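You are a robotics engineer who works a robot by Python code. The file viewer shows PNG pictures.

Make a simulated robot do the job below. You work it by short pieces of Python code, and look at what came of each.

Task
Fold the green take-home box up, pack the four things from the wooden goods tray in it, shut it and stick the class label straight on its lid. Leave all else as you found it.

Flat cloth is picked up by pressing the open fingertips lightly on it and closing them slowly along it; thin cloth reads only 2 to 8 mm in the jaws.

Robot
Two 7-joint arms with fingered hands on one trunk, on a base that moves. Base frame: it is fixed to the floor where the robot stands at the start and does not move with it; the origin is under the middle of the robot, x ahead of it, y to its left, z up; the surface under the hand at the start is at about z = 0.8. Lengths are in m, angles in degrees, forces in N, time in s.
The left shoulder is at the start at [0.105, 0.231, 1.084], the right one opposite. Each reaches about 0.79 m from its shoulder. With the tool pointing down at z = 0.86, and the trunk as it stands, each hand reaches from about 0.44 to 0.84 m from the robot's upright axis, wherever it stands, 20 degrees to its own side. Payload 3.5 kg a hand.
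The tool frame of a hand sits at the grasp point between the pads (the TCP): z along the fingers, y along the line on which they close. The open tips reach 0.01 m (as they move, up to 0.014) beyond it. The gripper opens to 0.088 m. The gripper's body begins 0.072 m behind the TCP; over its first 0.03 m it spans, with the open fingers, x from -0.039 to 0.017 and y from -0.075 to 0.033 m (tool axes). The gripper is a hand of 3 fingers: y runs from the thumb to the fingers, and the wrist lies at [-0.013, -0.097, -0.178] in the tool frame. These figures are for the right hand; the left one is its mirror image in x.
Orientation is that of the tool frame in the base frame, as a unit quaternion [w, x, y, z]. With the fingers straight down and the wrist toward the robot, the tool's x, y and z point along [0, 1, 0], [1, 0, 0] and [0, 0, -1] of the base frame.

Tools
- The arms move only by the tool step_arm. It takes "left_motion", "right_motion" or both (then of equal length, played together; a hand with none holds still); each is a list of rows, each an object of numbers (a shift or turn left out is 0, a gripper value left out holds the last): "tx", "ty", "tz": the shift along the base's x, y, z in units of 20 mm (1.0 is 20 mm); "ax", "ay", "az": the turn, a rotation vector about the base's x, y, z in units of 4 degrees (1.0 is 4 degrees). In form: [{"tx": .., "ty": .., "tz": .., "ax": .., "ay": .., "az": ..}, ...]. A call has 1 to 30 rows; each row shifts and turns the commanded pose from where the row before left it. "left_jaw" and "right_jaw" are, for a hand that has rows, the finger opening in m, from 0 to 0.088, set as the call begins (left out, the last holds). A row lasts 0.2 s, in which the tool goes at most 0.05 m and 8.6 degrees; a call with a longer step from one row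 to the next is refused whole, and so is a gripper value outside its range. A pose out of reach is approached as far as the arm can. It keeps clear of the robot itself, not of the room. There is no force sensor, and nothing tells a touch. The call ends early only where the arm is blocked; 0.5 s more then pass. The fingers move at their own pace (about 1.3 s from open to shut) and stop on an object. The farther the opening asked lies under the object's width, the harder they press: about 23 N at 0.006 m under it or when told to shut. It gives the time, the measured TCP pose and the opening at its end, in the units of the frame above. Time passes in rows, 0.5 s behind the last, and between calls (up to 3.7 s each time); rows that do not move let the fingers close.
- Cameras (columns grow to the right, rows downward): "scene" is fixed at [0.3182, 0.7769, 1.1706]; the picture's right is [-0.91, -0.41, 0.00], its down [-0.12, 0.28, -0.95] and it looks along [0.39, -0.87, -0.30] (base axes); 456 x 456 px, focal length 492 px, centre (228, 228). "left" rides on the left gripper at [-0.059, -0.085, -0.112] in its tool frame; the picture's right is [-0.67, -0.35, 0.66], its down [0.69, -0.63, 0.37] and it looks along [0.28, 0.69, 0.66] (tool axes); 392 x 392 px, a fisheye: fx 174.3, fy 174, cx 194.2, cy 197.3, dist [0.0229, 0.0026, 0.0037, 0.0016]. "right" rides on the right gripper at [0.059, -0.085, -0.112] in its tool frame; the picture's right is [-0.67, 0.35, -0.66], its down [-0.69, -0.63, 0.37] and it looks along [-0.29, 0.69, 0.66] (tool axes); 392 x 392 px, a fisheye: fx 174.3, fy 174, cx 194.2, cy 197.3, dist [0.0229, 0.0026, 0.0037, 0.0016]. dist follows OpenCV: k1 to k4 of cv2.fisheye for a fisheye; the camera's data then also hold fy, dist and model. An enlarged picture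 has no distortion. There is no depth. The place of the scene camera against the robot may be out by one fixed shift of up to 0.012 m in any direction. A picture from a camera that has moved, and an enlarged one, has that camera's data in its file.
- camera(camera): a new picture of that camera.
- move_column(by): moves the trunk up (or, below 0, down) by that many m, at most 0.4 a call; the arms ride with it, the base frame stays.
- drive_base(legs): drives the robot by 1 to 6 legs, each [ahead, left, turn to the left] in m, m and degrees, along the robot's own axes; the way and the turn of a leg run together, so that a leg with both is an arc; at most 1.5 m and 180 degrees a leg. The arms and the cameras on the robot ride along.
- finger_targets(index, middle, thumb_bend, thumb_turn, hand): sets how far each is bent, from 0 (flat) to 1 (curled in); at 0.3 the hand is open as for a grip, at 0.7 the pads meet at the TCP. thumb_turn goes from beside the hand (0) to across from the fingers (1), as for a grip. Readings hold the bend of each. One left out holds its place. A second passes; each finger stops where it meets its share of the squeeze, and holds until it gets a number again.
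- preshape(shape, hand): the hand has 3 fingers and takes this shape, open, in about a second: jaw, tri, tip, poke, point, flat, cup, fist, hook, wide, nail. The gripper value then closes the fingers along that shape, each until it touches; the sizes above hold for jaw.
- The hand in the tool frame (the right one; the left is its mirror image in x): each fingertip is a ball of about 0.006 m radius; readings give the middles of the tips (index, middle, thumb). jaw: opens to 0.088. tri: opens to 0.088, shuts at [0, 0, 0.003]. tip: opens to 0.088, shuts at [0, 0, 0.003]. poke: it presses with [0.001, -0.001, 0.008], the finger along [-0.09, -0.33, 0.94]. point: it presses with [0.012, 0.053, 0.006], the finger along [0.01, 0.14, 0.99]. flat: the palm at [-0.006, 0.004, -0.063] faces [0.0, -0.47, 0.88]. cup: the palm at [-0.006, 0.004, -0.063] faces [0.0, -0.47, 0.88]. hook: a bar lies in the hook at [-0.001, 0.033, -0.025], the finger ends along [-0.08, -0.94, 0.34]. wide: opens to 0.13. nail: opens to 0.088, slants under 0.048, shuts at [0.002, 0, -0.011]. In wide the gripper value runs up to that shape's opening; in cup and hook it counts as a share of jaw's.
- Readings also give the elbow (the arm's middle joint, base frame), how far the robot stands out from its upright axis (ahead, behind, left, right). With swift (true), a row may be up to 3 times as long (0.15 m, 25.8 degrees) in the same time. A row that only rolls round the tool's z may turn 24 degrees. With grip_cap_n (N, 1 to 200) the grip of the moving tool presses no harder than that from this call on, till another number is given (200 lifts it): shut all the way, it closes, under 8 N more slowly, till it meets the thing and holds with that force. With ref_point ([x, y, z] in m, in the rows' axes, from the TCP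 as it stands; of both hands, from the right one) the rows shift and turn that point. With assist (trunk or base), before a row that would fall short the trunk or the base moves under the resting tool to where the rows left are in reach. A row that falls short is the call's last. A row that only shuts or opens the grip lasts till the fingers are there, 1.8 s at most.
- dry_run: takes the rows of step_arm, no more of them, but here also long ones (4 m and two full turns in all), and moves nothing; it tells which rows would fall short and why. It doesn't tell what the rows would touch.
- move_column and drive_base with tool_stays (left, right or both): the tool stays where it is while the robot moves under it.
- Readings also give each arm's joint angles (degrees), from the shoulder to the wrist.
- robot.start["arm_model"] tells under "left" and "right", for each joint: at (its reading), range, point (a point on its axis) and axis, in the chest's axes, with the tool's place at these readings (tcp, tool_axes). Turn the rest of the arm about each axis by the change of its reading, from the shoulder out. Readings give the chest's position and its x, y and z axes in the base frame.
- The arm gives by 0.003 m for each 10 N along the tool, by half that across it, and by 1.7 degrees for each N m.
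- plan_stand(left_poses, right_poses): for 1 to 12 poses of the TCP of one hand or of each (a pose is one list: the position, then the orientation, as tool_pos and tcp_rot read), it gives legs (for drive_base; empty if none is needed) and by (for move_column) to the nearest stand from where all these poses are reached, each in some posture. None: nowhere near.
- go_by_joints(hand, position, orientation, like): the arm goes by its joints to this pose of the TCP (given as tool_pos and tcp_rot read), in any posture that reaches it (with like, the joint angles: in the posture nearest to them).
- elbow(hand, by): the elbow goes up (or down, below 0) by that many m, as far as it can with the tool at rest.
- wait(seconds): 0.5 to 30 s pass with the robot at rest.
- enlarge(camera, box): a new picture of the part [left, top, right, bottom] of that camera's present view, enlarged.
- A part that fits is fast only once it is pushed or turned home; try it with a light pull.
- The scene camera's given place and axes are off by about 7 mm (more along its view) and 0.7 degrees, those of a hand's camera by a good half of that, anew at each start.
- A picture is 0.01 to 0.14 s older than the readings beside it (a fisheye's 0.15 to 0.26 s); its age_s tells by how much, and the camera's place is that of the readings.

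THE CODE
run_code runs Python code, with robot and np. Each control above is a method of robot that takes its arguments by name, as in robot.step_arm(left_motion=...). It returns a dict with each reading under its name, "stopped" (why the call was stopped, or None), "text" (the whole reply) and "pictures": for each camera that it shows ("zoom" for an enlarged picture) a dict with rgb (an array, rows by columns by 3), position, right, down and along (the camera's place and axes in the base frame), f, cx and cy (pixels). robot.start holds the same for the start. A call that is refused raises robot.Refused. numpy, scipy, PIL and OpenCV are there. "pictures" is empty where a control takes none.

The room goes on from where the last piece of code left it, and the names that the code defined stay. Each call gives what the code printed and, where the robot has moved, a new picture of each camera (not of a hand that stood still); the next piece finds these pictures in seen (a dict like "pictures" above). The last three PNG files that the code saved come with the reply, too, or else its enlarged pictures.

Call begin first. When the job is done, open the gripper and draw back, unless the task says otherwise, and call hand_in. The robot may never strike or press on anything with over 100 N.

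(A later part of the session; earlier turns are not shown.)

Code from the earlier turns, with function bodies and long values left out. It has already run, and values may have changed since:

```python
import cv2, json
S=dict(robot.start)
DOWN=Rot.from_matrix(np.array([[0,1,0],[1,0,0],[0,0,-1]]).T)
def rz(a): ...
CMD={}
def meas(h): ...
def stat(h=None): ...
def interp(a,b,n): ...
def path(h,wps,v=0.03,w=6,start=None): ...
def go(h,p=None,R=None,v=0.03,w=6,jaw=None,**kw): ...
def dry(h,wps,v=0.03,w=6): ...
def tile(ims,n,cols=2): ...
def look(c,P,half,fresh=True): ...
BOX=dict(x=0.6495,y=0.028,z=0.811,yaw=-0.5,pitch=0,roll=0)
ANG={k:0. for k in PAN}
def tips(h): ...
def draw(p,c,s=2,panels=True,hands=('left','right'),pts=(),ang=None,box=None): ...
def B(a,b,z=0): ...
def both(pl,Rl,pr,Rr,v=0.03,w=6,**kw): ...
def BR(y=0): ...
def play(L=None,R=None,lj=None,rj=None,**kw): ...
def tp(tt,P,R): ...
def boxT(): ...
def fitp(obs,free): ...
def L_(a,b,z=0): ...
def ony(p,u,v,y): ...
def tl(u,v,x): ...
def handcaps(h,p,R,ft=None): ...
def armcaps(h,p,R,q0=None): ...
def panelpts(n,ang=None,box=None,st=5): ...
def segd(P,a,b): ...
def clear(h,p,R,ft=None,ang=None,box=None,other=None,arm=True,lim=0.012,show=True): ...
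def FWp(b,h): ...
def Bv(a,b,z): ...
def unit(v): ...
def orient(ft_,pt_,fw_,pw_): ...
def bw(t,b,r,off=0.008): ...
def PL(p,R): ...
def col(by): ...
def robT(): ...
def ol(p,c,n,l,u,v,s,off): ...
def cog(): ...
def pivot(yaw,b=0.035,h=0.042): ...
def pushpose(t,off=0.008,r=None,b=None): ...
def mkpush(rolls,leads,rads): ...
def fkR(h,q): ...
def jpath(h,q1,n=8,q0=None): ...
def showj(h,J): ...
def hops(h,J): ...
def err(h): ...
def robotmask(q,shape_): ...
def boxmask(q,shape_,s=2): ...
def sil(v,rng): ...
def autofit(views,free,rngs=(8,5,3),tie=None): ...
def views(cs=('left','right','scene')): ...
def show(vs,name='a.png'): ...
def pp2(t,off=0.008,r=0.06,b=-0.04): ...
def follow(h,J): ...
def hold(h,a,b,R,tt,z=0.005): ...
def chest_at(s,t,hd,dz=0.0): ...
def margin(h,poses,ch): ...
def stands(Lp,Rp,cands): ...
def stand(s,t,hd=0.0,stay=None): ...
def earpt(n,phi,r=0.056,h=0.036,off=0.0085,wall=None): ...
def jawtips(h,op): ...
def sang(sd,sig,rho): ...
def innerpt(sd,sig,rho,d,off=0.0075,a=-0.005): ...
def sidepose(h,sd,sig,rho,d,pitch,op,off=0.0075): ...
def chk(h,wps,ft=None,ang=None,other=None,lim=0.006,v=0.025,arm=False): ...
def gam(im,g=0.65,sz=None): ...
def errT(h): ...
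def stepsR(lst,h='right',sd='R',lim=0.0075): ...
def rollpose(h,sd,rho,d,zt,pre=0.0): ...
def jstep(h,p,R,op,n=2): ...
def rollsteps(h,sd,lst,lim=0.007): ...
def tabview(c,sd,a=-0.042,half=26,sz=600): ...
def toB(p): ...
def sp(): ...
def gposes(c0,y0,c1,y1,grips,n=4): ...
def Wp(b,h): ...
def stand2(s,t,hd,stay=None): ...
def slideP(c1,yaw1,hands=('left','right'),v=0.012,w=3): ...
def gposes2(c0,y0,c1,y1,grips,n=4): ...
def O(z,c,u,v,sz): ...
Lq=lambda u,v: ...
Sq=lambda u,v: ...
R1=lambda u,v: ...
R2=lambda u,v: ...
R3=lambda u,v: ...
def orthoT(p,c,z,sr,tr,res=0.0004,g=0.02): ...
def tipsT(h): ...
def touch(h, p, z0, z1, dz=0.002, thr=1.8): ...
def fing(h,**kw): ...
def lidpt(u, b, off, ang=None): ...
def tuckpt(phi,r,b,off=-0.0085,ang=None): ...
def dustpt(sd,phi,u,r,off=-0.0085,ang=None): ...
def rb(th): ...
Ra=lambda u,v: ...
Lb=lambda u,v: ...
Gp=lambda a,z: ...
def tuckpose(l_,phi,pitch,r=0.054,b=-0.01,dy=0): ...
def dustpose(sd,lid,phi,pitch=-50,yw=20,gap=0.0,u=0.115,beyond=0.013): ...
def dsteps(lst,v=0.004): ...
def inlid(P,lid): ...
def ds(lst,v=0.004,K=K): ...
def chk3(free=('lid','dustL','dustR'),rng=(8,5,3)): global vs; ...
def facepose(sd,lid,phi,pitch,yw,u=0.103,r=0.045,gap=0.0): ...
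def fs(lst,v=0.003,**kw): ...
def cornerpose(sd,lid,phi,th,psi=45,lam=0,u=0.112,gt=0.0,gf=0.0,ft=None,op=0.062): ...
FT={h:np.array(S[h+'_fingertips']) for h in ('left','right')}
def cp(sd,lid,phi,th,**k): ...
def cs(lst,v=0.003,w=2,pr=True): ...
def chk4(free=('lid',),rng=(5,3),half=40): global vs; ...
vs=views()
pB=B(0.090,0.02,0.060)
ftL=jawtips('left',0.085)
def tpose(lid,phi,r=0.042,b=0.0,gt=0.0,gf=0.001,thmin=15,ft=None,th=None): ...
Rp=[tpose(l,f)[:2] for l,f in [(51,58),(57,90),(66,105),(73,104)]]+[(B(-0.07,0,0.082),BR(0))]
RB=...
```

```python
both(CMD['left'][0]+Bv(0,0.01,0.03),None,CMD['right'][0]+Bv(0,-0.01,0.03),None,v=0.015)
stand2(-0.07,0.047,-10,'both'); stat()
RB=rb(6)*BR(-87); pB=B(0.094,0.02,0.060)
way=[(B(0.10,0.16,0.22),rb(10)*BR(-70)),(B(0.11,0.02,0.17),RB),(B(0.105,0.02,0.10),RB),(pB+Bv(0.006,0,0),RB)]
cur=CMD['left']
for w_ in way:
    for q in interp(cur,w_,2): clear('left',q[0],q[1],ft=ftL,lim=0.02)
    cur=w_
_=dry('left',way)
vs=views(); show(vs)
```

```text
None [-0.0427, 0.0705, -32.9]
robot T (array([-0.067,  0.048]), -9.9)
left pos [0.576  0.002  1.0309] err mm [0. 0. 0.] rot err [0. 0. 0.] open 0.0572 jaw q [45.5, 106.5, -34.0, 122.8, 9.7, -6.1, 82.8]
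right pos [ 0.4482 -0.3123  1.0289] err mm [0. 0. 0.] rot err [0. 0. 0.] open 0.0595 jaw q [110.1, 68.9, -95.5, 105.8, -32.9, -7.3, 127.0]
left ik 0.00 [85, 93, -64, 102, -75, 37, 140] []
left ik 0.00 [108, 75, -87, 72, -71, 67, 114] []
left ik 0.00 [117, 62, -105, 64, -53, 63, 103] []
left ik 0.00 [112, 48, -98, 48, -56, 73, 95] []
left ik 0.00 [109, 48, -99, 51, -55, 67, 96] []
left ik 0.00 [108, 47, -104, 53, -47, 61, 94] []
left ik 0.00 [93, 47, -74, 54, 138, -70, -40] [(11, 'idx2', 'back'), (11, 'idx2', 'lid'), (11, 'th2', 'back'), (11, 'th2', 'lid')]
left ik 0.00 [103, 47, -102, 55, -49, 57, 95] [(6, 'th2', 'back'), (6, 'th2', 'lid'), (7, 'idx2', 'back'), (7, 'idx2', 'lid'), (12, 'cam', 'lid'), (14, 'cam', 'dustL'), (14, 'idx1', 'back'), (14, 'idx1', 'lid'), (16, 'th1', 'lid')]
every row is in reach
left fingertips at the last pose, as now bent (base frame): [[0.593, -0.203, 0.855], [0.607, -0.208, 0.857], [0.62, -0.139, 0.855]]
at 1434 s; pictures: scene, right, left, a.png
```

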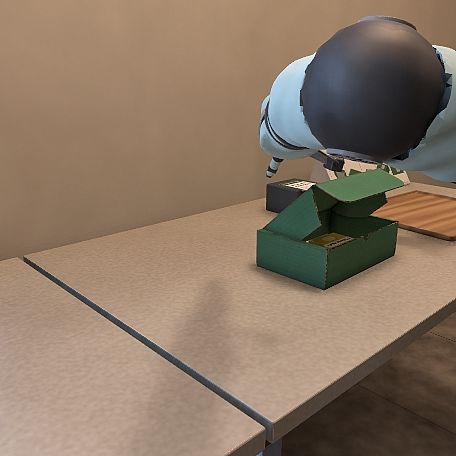

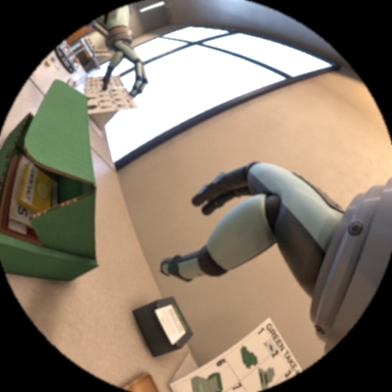

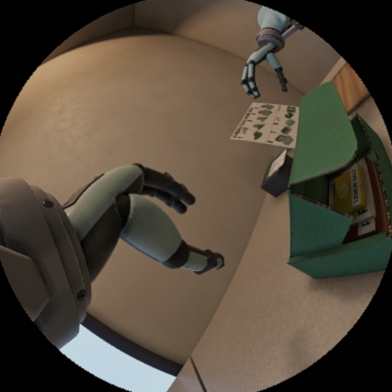

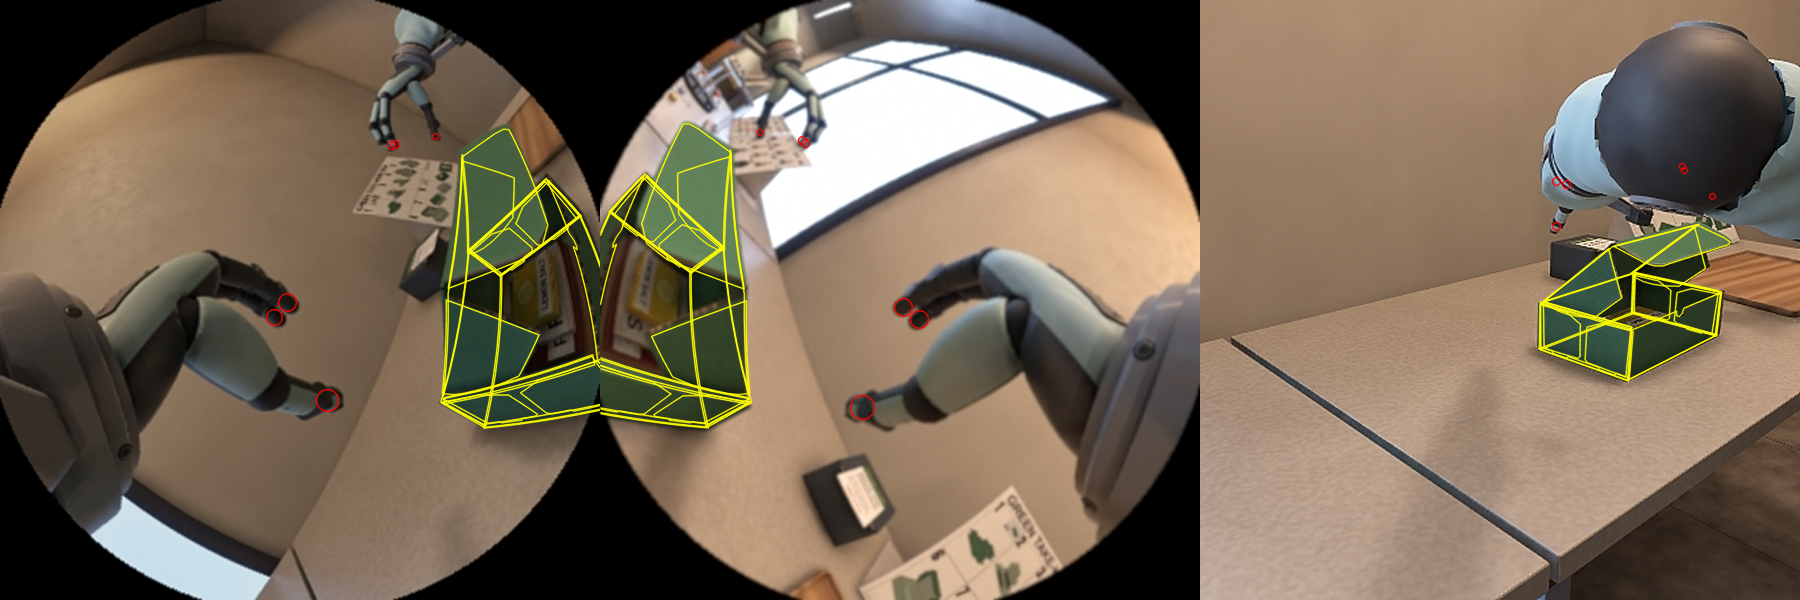

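```python
RB=rb(2)*BR(-87); pB=B(0.0905,0.02,0.060)
way=[(B(0.10,0.16,0.22),rb(10)*BR(-70)),(B(0.11,0.02,0.16),RB),(B(0.105,0.02,0.10),RB),(pB+Bv(0.008,0,0),RB)]
r=dry('left',way)
if 'every row' in r['text']:
    play(L=path('left',way[:2],0.02,4),lj=0.085); play(L=path('left',way[2:],0.01,3)); stat()
    print([np.round(toB(t)*1000,1) for t in tips('left')])
    vs=views(); show(vs)
```

```text
every row is in reach
left fingertips at the last pose, as now bent (base frame): [[0.592, -0.203, 0.856], [0.605, -0.207, 0.856], [0.619, -0.138, 0.855]]
left pos [ 0.6059 -0.1704  0.8576] err mm [-2.5  1.1 -0.9] rot err [-0.1 -0.3  0. ] open 0.0819 jaw q [80.8, 40.4, -44.7, 52.7, 120.7, -86.4, -30.7]
right pos [ 0.4473 -0.312   1.0284] err mm [-0.9  0.3 -0.5] rot err [ 0.1 -0.1  0.1] open 0.0595 jaw q [110.4, 69.2, -95.7, 106.1, -32.7, -7.5, 127.0]
[array([ 93.8, -25.8,  55.9]), array([107.2, -28.4,  56.6]), array([93.6, 68.9, 57.4])]
at 1443 s; pictures: scene, left, a.png
```

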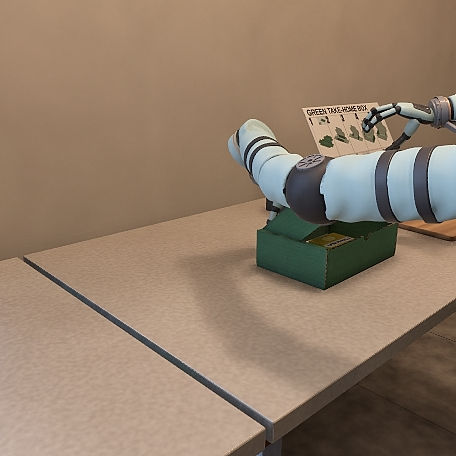

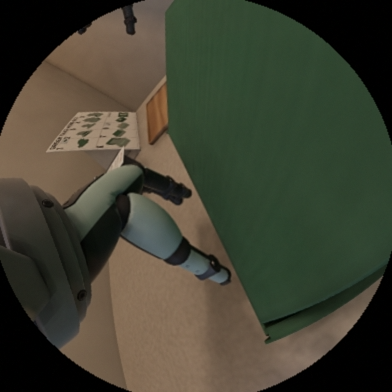

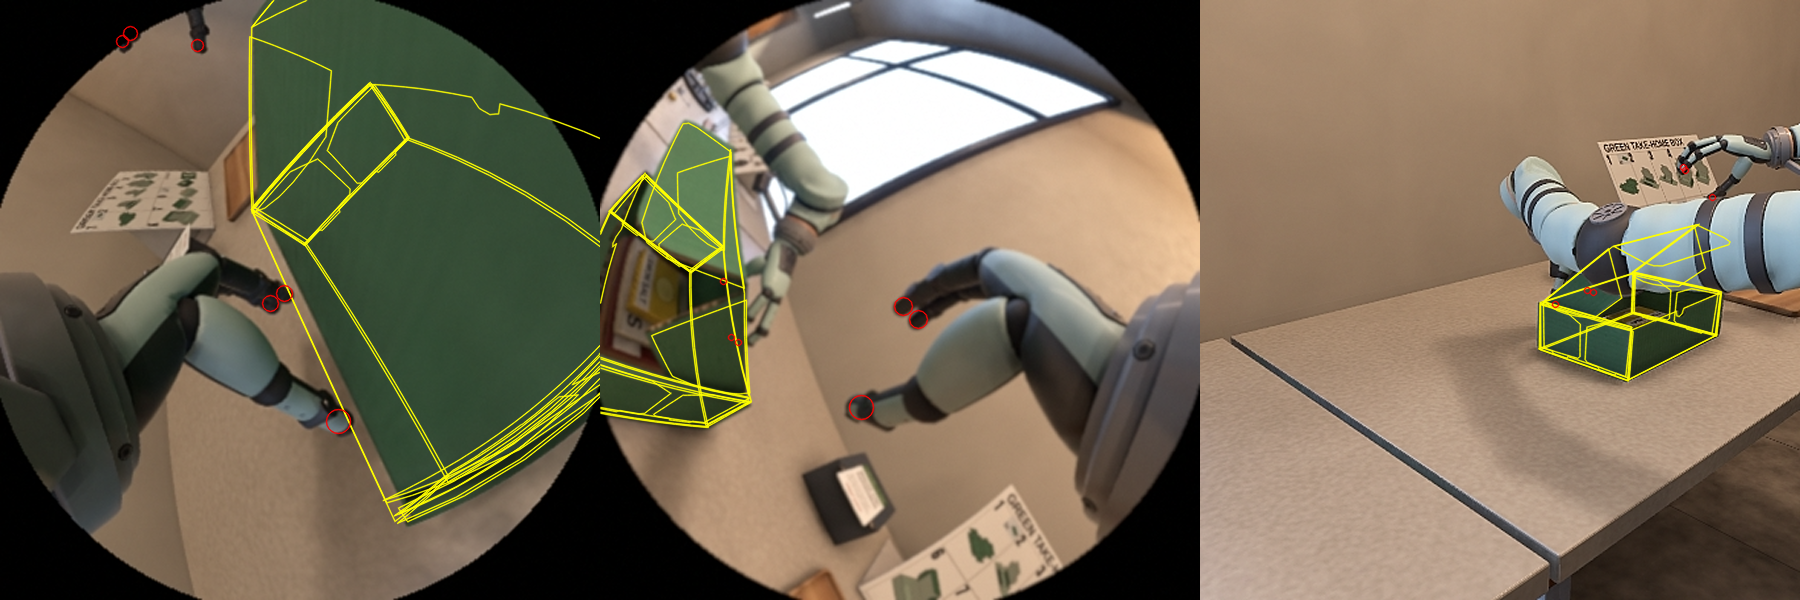

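```python
go('left',pB+Bv(0.002,0,0),RB,v=0.003); print(errT('left'),[np.round(toB(t)*1000,1) for t in tips('left')])
z1=look('left',tips('left')[2],45); z2=look('left',tips('left')[0],45,False); z3=look('left',B(0.078,0.118,0.074),45,False)
tile([draw(dict(z,rgb=gam(z['rgb'])),'left',1.5,panels=['back','lid','sideL','spineL']) for z in (z1,z2,z3)],'b.png',3)
```

```text
[-2.3 -0.5  0. ] [array([ 88.2, -26.4,  57. ]), array([101.5, -29. ,  57.7]), array([88.1, 68.3, 58.2])]
at 1444 s; pictures: scene, left, b.png
```

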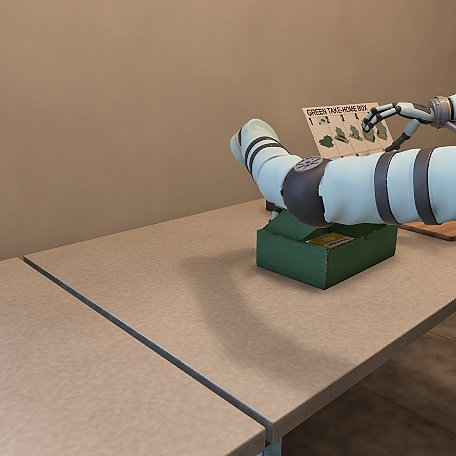

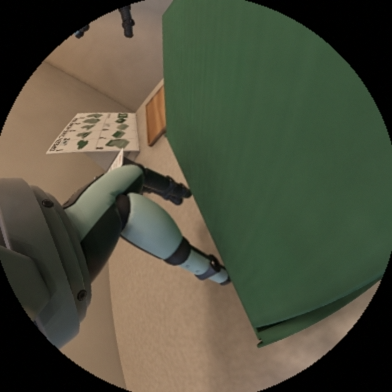

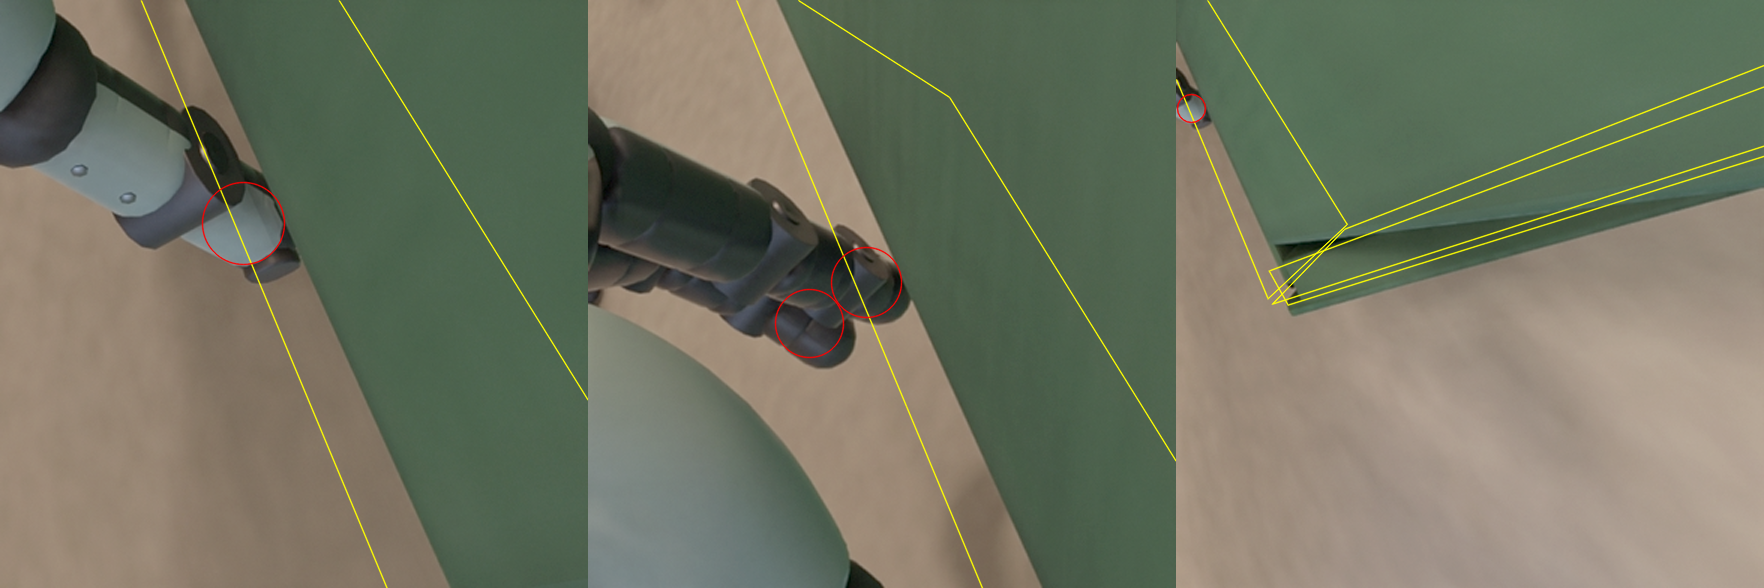

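```python
go('left',pB+Bv(-0.002,0,0),RB,v=0.002); print(errT('left'),[np.round(toB(t)*1000,1) for t in tips('left')])
ANG.update(back=90.5,lid=48.3)
C=clear('left',*meas('left')[:2],lim=0.02) if 0 else clear('left',CMD['left'][0],CMD['left'][1],lim=0.02)
p,R,t=tpose(48.3,57,gt=0.02)
way=[(B(-0.06,-0.08,0.27),rb(25)*BR(15)),(p+Bv(-0.005,0,0.03),R),(p,R)]
cur=CMD['right']
for w_ in way:
    for q in interp(cur,w_,2): clear('right',q[0],q[1],other=C,lim=0.03)
    cur=w_
r=dry('right',way)
```

```text
[-0.5  0.2  1. ] [array([ 86. , -25.6,  57.9]), array([ 99.3, -28.2,  58.6]), array([85.9, 69. , 59.2])]
left ik 0.00 [80, 41, -45, 54, 120, -86, -29] [(-1, 'th2', 'back'), (-1, 'th2', 'lid'), (0, 'idx2', 'back'), (0, 'idx2', 'lid'), (10, 'idx1', 'lid'), (11, 'idx1', 'back'), (13, 'th1', 'lid'), (14, 'mid2', 'back'), (14, 'mid2', 'lid')]
right ik 0.00 [145, 56, -126, 116, 16, -31, 127] []
right ik 0.00 [154, 46, -120, 115, 67, -48, 113] []
right ik 0.00 [150, 38, -113, 108, 80, -58, 116] []
right ik 0.00 [145, 30, -107, 100, 91, -68, 120] []
right ik 0.00 [143, 29, -106, 100, 89, -68, 121] []
right ik 0.00 [142, 28, -108, 100, 86, -68, 123] [(18, 'th2', 'tuck'), (29, 'idx2', 'lid'), (29, 'idx2', 'tuck')]
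every row is in reach
right fingertips at the last pose, as now bent (base frame): [[0.492, -0.142, 1.005], [0.488, -0.155, 1.007], [0.427, -0.122, 0.988]]
at 1444 s; pictures: scene, left
```

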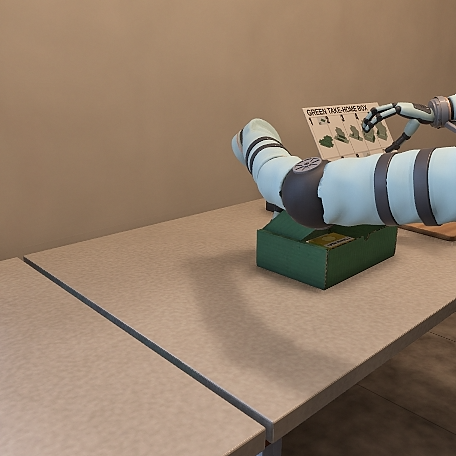

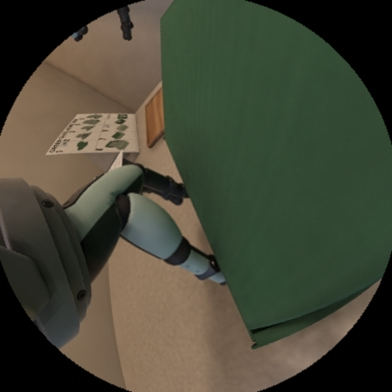

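```python
play(R=path('right',way,0.015,3)); stat()
FT['right']=np.array(S['right_fingertips']); print(FT['right'])
vs=views(); autofit(vs,['x','y','yaw','lid','tuck'],(5,3)); show(vs)
```

```text
left pos [ 0.5988 -0.1669  0.8594] err mm [-0.3  0.9  0.9] rot err [-0.2 -0.1 -0.1] open 0.0814 jaw q [79.3, 41.9, -44.8, 57.3, 120.2, -85.6, -28.4]
right pos [ 0.4589 -0.1335  1.0006] err mm [-1.8  1.1  0.3] rot err [-0.3 -0.1  0.3] open 0.0595 jaw q [149.7, 24.6, -116.0, 100.6, 87.4, -58.2, 124.6]
[[ 0.0044  0.0339  0.0036]
 [-0.0089  0.035   0.0024]
 [-0.0008 -0.0358  0.0029]]
fit {'x': 0.5082, 'y': -0.1527, 'yaw': -22.2, 'lid': 46.3, 'tuck': 53.9} [0.5275 0.058 ] med 1.06 {'base': 72, 'front': 61, 'back': 22, 'lid': 15, 'tuck': 15, 'feL': 11, 'beL': 14, 'sideL': 34, 'spineL': 10, 'innerL': 6, 'dustL': 3, 'feR': 4, 'sideR': 11, 'spineR': 3, 'innerR': 2, 'dustR': 13}
at 1450 s; pictures: scene, right, a.png
```

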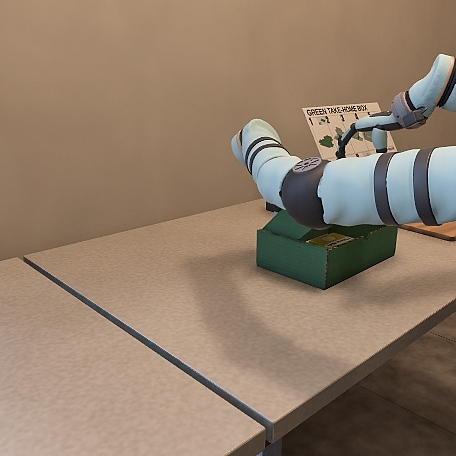

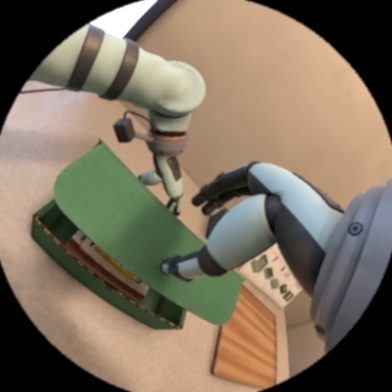

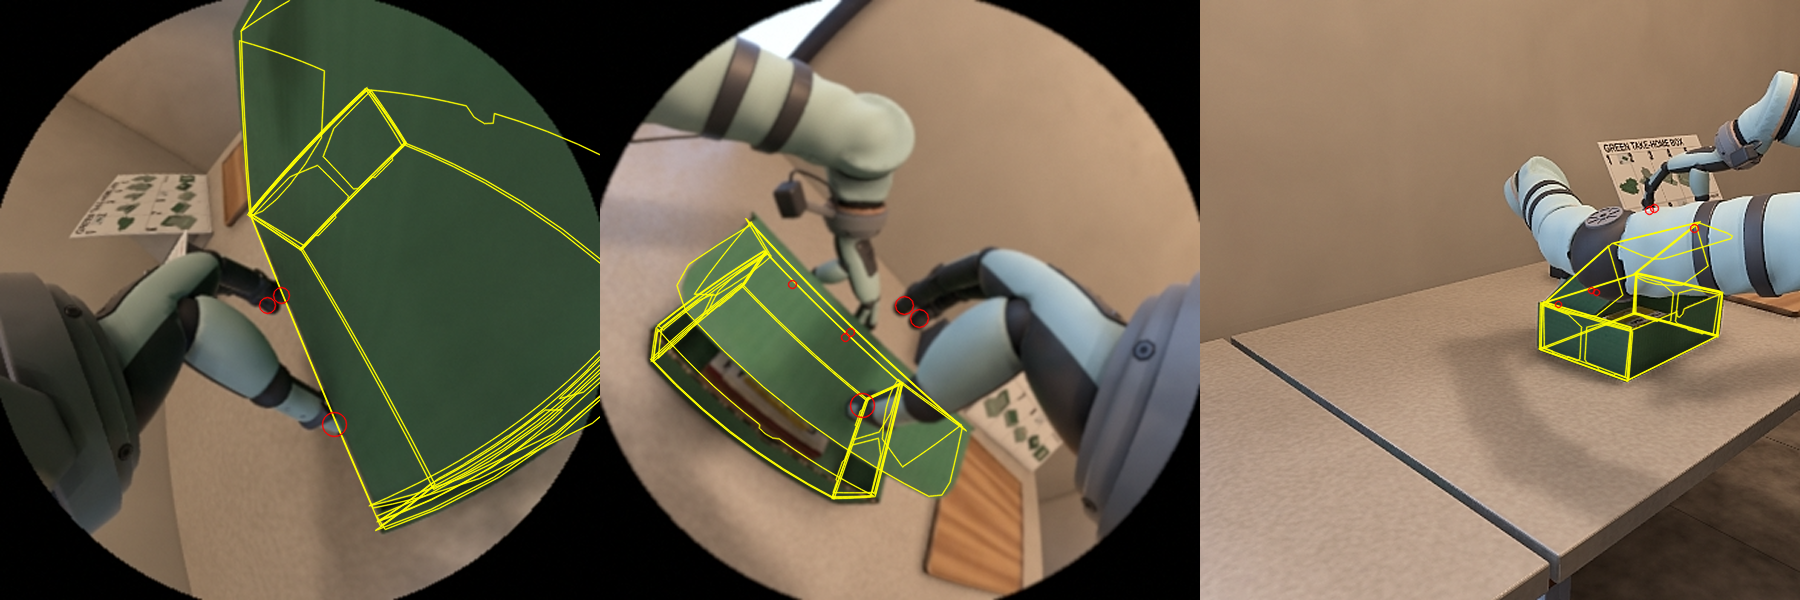

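```python
go('left',CMD['left'][0]+Bv(-0.0015,0,0),None,v=0.002)
def ts(lst,v=0.003):
    for k in lst:
        p,R,t=tpose(k[0],k[1],**(k[2] if len(k)>2 else {})); go('right',p,R,v=v,w=2)
        print(k[:2],round(t,1),errT('right'),errT('left'),[np.round(toB(x)*1000,1).tolist() for x in tips('right')[[0,2]]],'tip',np.round(toB(tuckpt(k[1],0.066,0,-0.0015,dict(ANG,lid=k[0])))*1000,1)[[0,2]])
ts([(46.5,55,dict(gt=0.005)),(47.5,62),(49.5,70),(52,80),(55,90)])
ANG.update(lid=55,tuck=90)
def chk5(free=('lid','tuck'),rng=(6,4,3)):
    global vs
    vs=views()
    if free: autofit(vs,list(free),rng)
    show(vs)
    zr=look('right',B(-0.078,0.07,0.08),55,False); zr2=look('right',B(-0.078,-0.05,0.08),55,False); zs=look('scene',B(-0.06,0.05,0.075),50,False)
    tile([cv2.resize(draw(dict(z,rgb=gam(z['rgb'],0.8)),c,1.5,panels=['front','tuck'],hands=()),(590,590)) for z,c in ((zr,'right'),(zr2,'right'),(zs,'scene'))],'b.png',3)
chk5()
```

```text
(46.5, 55) 15.0 [-0.8  0.4  0.2] [-1.9  0.4  1.6] [[-11.3, 5.8, 198.5], [-78.8, 0.1, 181.3]] tip [-99.2 165.3]
(47.5, 62) 15.0 [-1.7 -0.4  0.7] [-1.9  0.4  1.6] [[-12.2, 5.0, 186.3], [-79.7, -0.7, 169.1]] tip [-98.4 154.5]
(49.5, 70) 15.0 [-1.5 -0.7  1.1] [-2.   0.4  1.6] [[-13.4, 4.8, 175.5], [-80.9, -0.9, 158.5]] tip [-97.1 140. ]
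(52, 80) 15.0 [-1.4  0.3  0.2] [-2.   0.3  1.6] [[-13.0, 5.4, 161.4], [-81.2, 1.0, 145.1]] tip [-92.8 123.2]
(55, 90) 15.0 [-2.2 -0.1 -0.4] [-2.   0.3  1.7] [[-12.3, 5.1, 147.0], [-80.5, 0.7, 130.7]] tip [-86.3 106.9]
fit {'lid': 55.8, 'tuck': 91.2} [0.5275 0.058 ] med 0.89 {'base': 71, 'front': 63, 'back': 18, 'lid': 11, 'tuck': 20, 'feL': 7, 'beL': 14, 'sideL': 31, 'spineL': 10, 'innerL': 5, 'dustL': 15, 'feR': 6, 'sideR': 11, 'spineR': 2, 'innerR': 1, 'dustR': 13}
at 1465 s; pictures: scene, right, left, a.png, b.png
```

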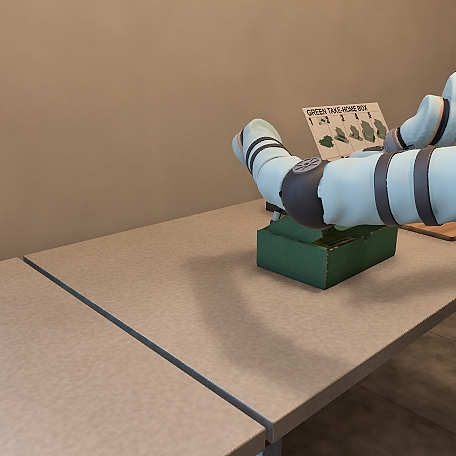

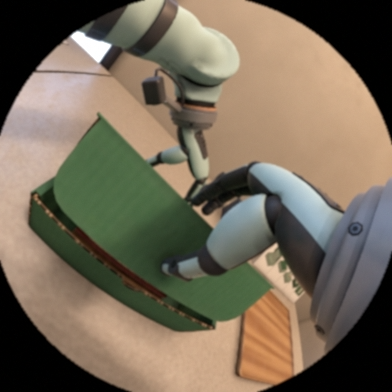

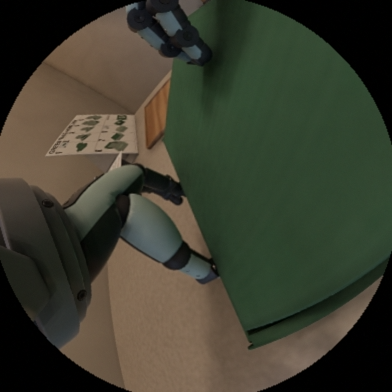

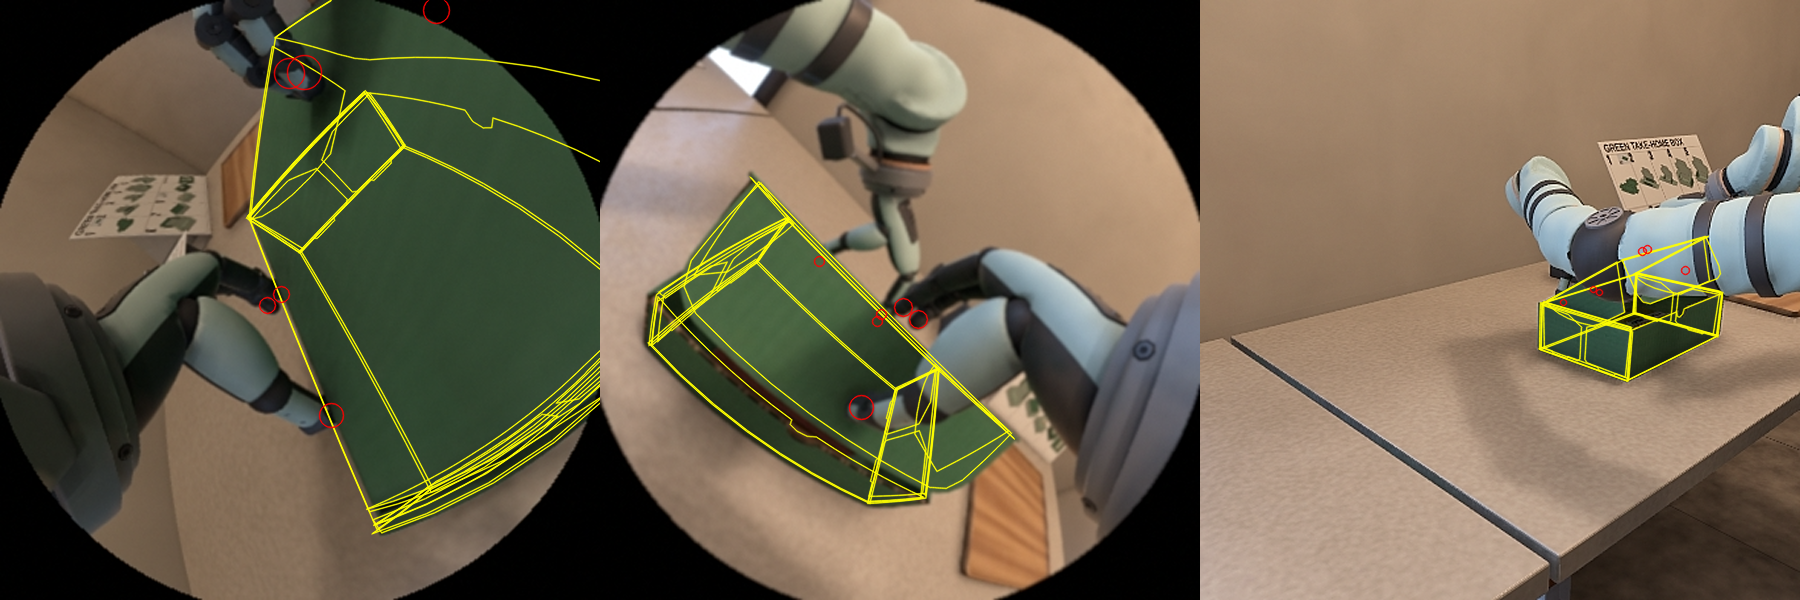

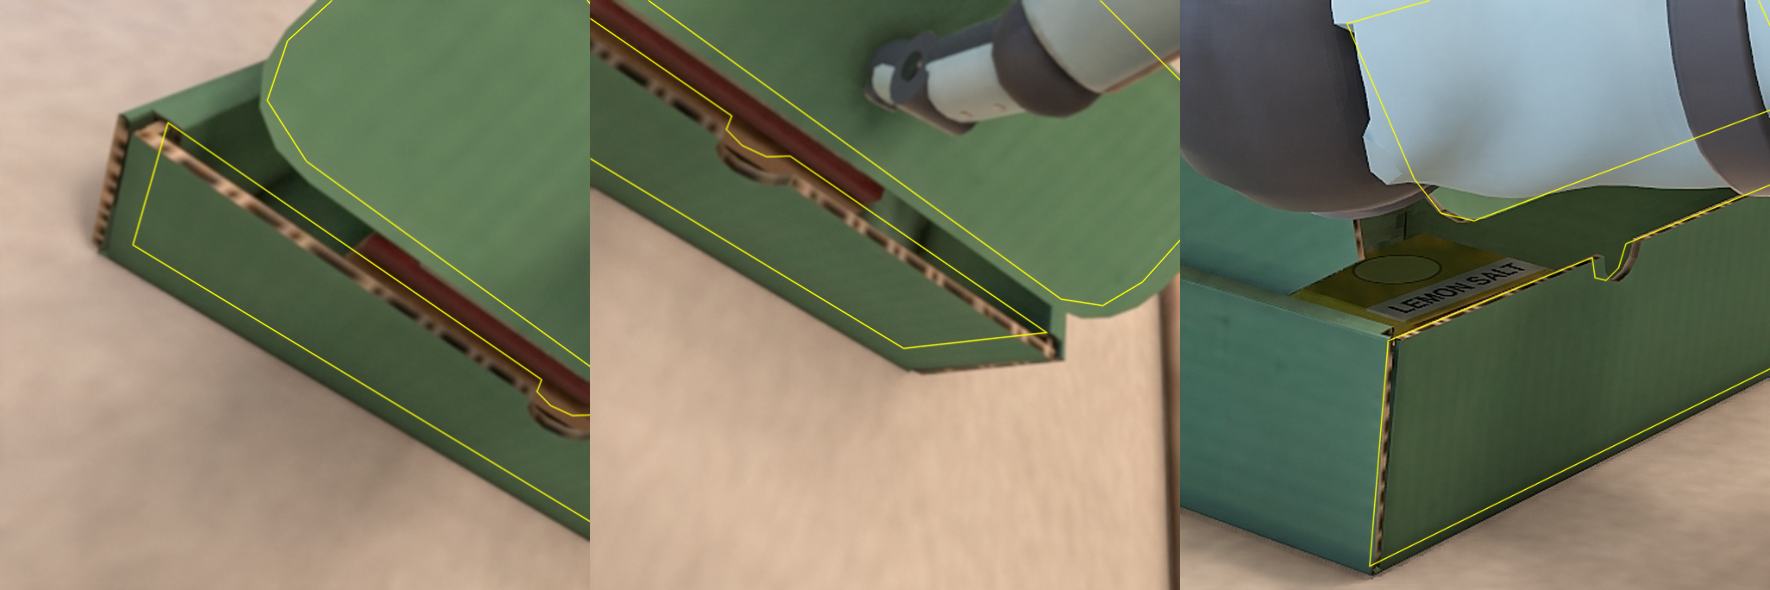

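```python
ts([(58.5,98),(62,103)])
ANG.update(lid=62,tuck=103); chk5(rng=(4,3))
```

```text
(58.5, 98) 15.0 [-2.8  0.5  0.3] [-2.   0.3  1.7] [[-11.1, 5.7, 134.6], [-80.1, 0.9, 116.7]] tip [-79.7  92.6]
(62, 103) 18.1 [-2.7 -1.4 -0.5] [-2.   0.3  1.8] [[-9.7, 4.7, 126.5], [-78.0, 0.5, 105.0]] tip [-75.1  81.3]
fit {'lid': 63.3, 'tuck': 102.3} [0.5275 0.058 ] med 1.23 {'base': 55, 'front': 63, 'back': 28, 'lid': 7, 'tuck': 17, 'feL': 7, 'beL': 14, 'sideL': 36, 'spineL': 12, 'innerL': 5, 'dustL': 7, 'feR': 1, 'sideR': 9, 'spineR': 3, 'innerR': 2, 'dustR': 10}
at 1475 s; pictures: scene, right, a.png, b.png
```

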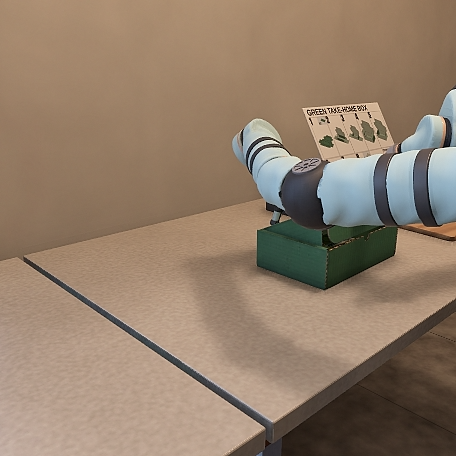

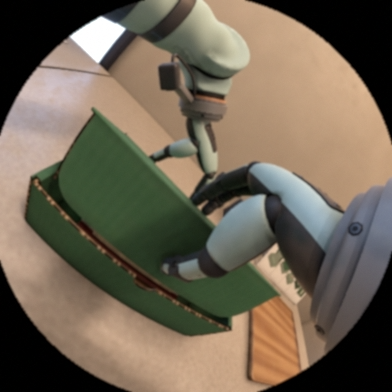

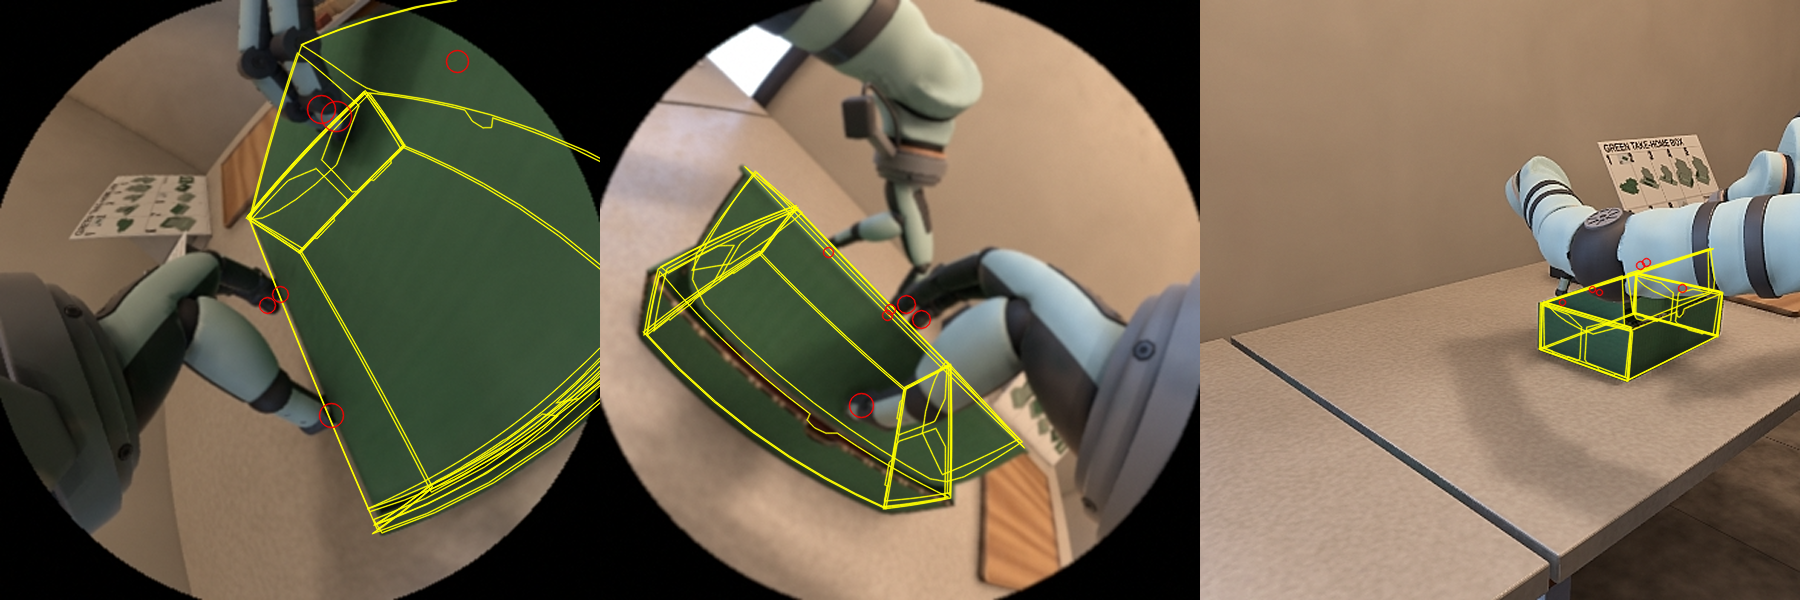

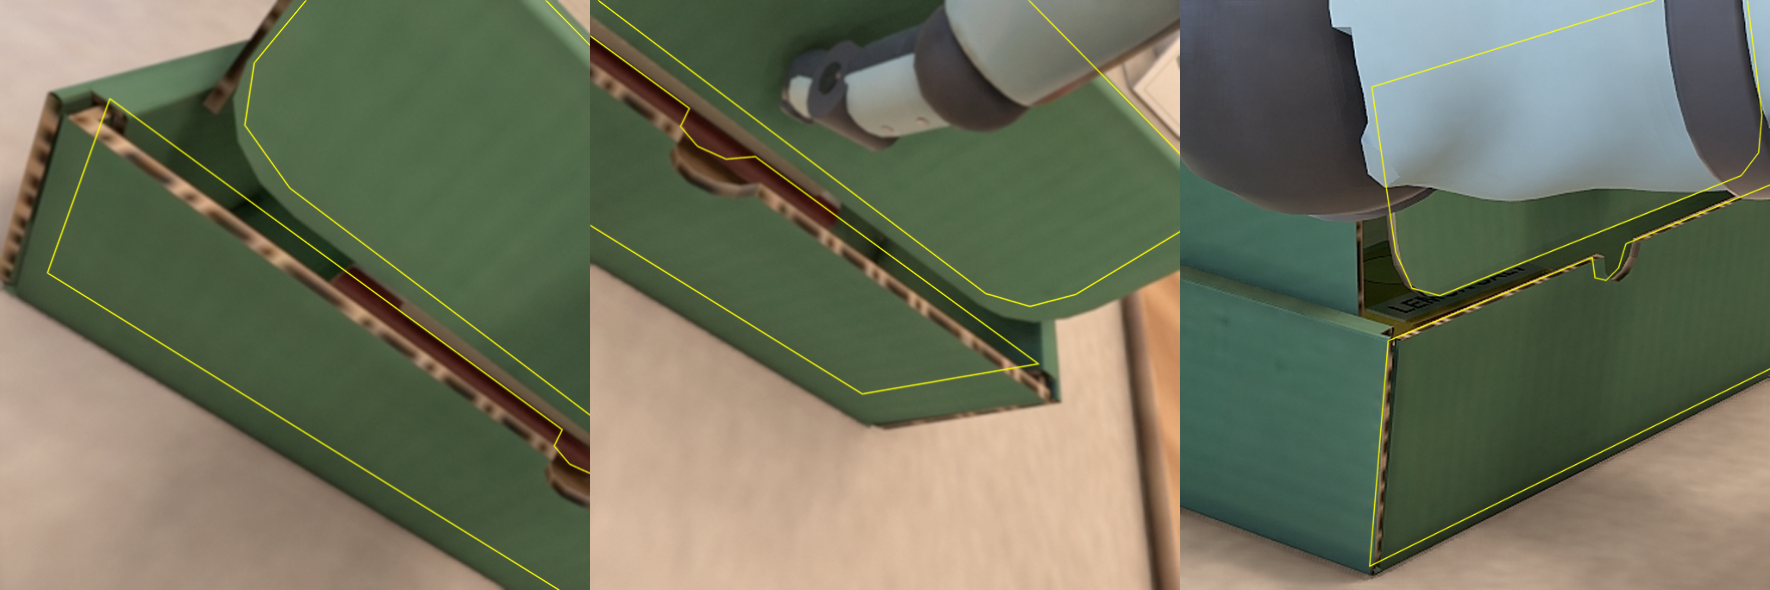

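```python
ts([(65,103),(68,102.5),(71,101)])
ANG.update(lid=71.5,tuck=100); chk5(free=['lid'],rng=(4,3))
```

```text
(65, 103) 21.1 [-3.1  0.8  0.6] [-1.9  0.2  1.7] [[-12.7, 6.8, 123.2], [-78.8, 1.6, 99.4]] tip [-75.2  73.3]
(68, 102.5) 24.1 [-3.  -0.5 -1.4] [-2.   0.4  1.9] [[-15.3, 5.4, 116.7], [-81.8, 0.6, 89.0]] tip [-75.5  65.3]
(71, 101) 27.2 [-3.4  0.3 -0.2] [-3.3  1.2  0.8] [[-19.1, 6.3, 113.4], [-84.1, 1.2, 82.3]] tip [-76.6  57.5]
fit {'lid': 72.9} [0.5275 0.058 ] med 1.18 {'base': 54, 'front': 54, 'back': 26, 'lid': 28, 'tuck': 7, 'feL': 7, 'beL': 14, 'sideL': 31, 'spineL': 11, 'innerL': 7, 'dustL': 18, 'feR': 2, 'sideR': 14, 'spineR': 4, 'innerR': 3, 'dustR': 15}
at 1486 s; pictures: scene, right, a.png, b.png
```

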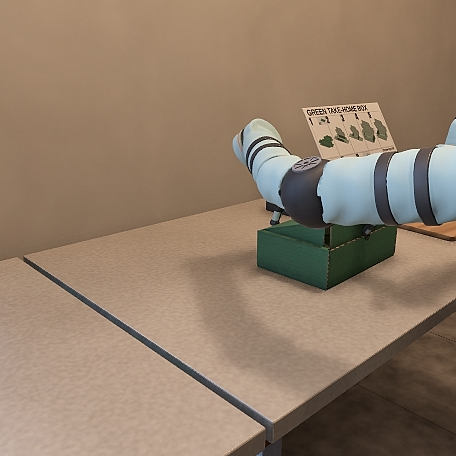

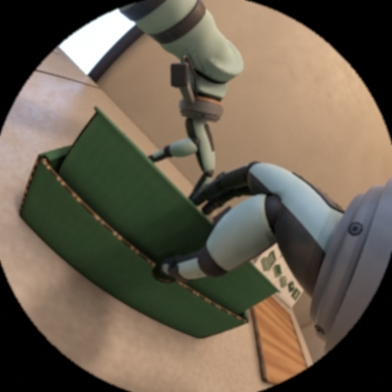

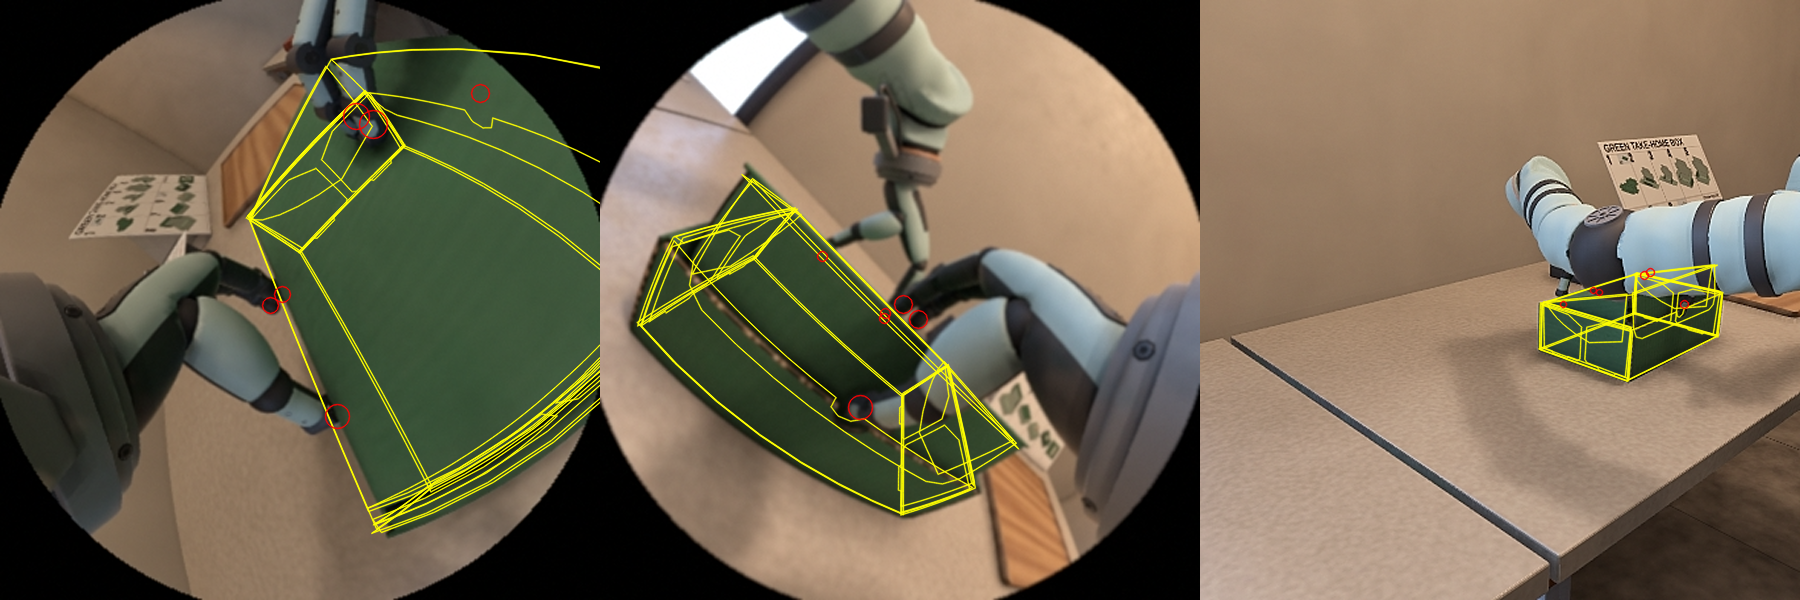

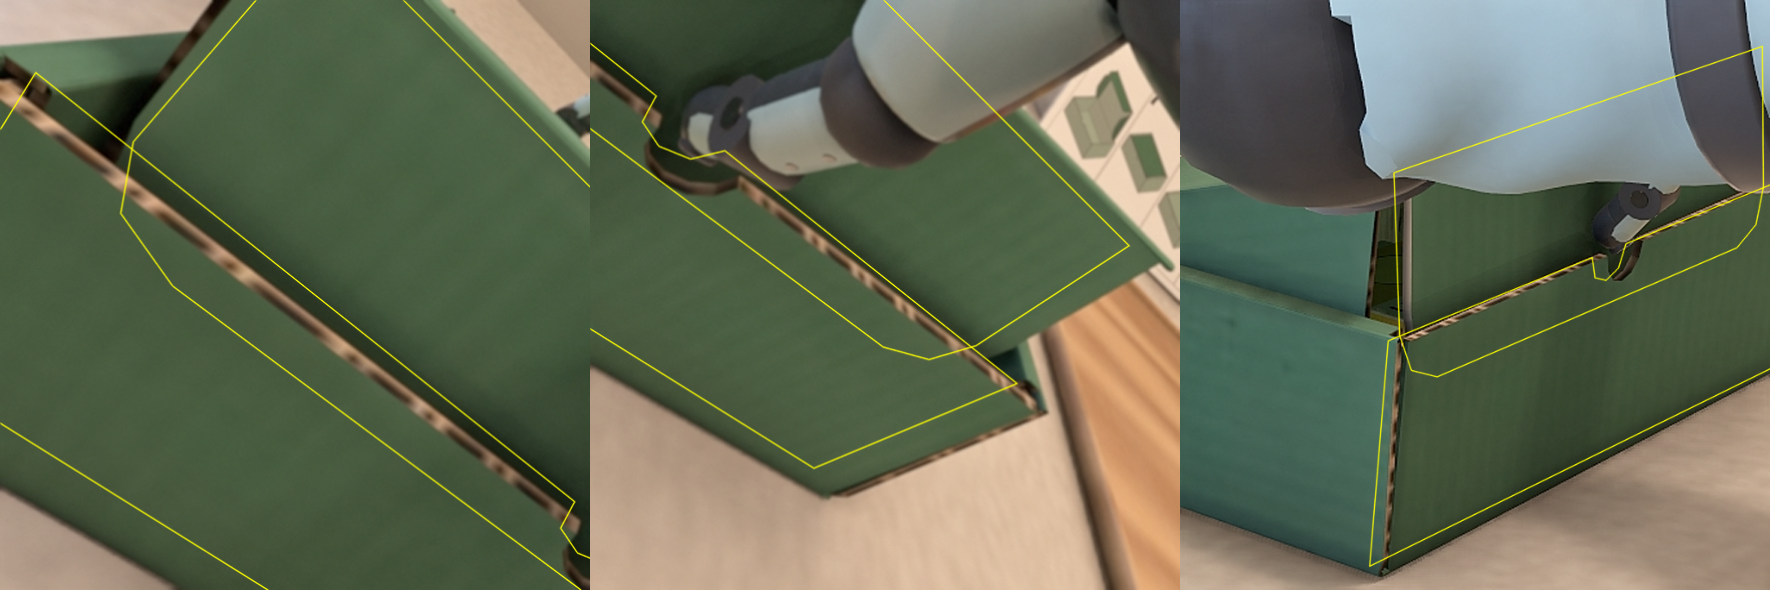

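```python
fi=FT['right'][:2].mean(0); P0=CMD['right'][0]+CMD['right'][1].apply(fi); print(np.round(toB(P0)*1000,1),inlid(P0,71.5))
for t in (20,12,3):
    R=rb(t)*BR(0); go('right',tp(fi,P0,R),R,v=0.004,w=2)
for l in (75,79,83):
    go('right',tp(fi,lidpt(0.102,-0.002,-0.0085,dict(ANG,lid=l)),R),R,v=0.002)
    print(l,errT('right'),[np.round(toB(x)*1000,1).tolist() for x in tips('right')])
ANG.update(lid=84,tuck=94); chk5(free=['x','y','yaw','lid'],rng=(5,3))
```

```text
[-16.9  -1.4 114.1] [103.   -1.4   8.7]
75 [-0.8  0.2 -0.1] [[-20.1, 7.0, 106.3], [-18.3, -8.3, 106.6], [-89.0, -0.1, 101.9]]
79 [-0.4 -0.1 -0.2] [[-21.7, 6.8, 99.3], [-20.9, -9.5, 99.3], [-90.7, -0.3, 94.9]]
83 [-1.1  0.7 -0.3] [[-24.0, 7.6, 92.3], [-24.1, -7.6, 91.0], [-92.9, 0.5, 88.0]]
fit {'x': 0.5071, 'y': -0.1501, 'yaw': -21.2, 'lid': 85.0} [0.5254 0.0599] med 1.03 {'base': 70, 'front': 63, 'back': 33, 'lid': 25, 'tuck': 8, 'feL': 7, 'beL': 14, 'sideL': 52, 'spineL': 17, 'innerL': 6, 'dustL': 1, 'feR': 7, 'sideR': 20, 'spineR': 11, 'innerR': 8, 'dustR': 13}
at 1496 s; pictures: scene, right, left, a.png, b.png
```

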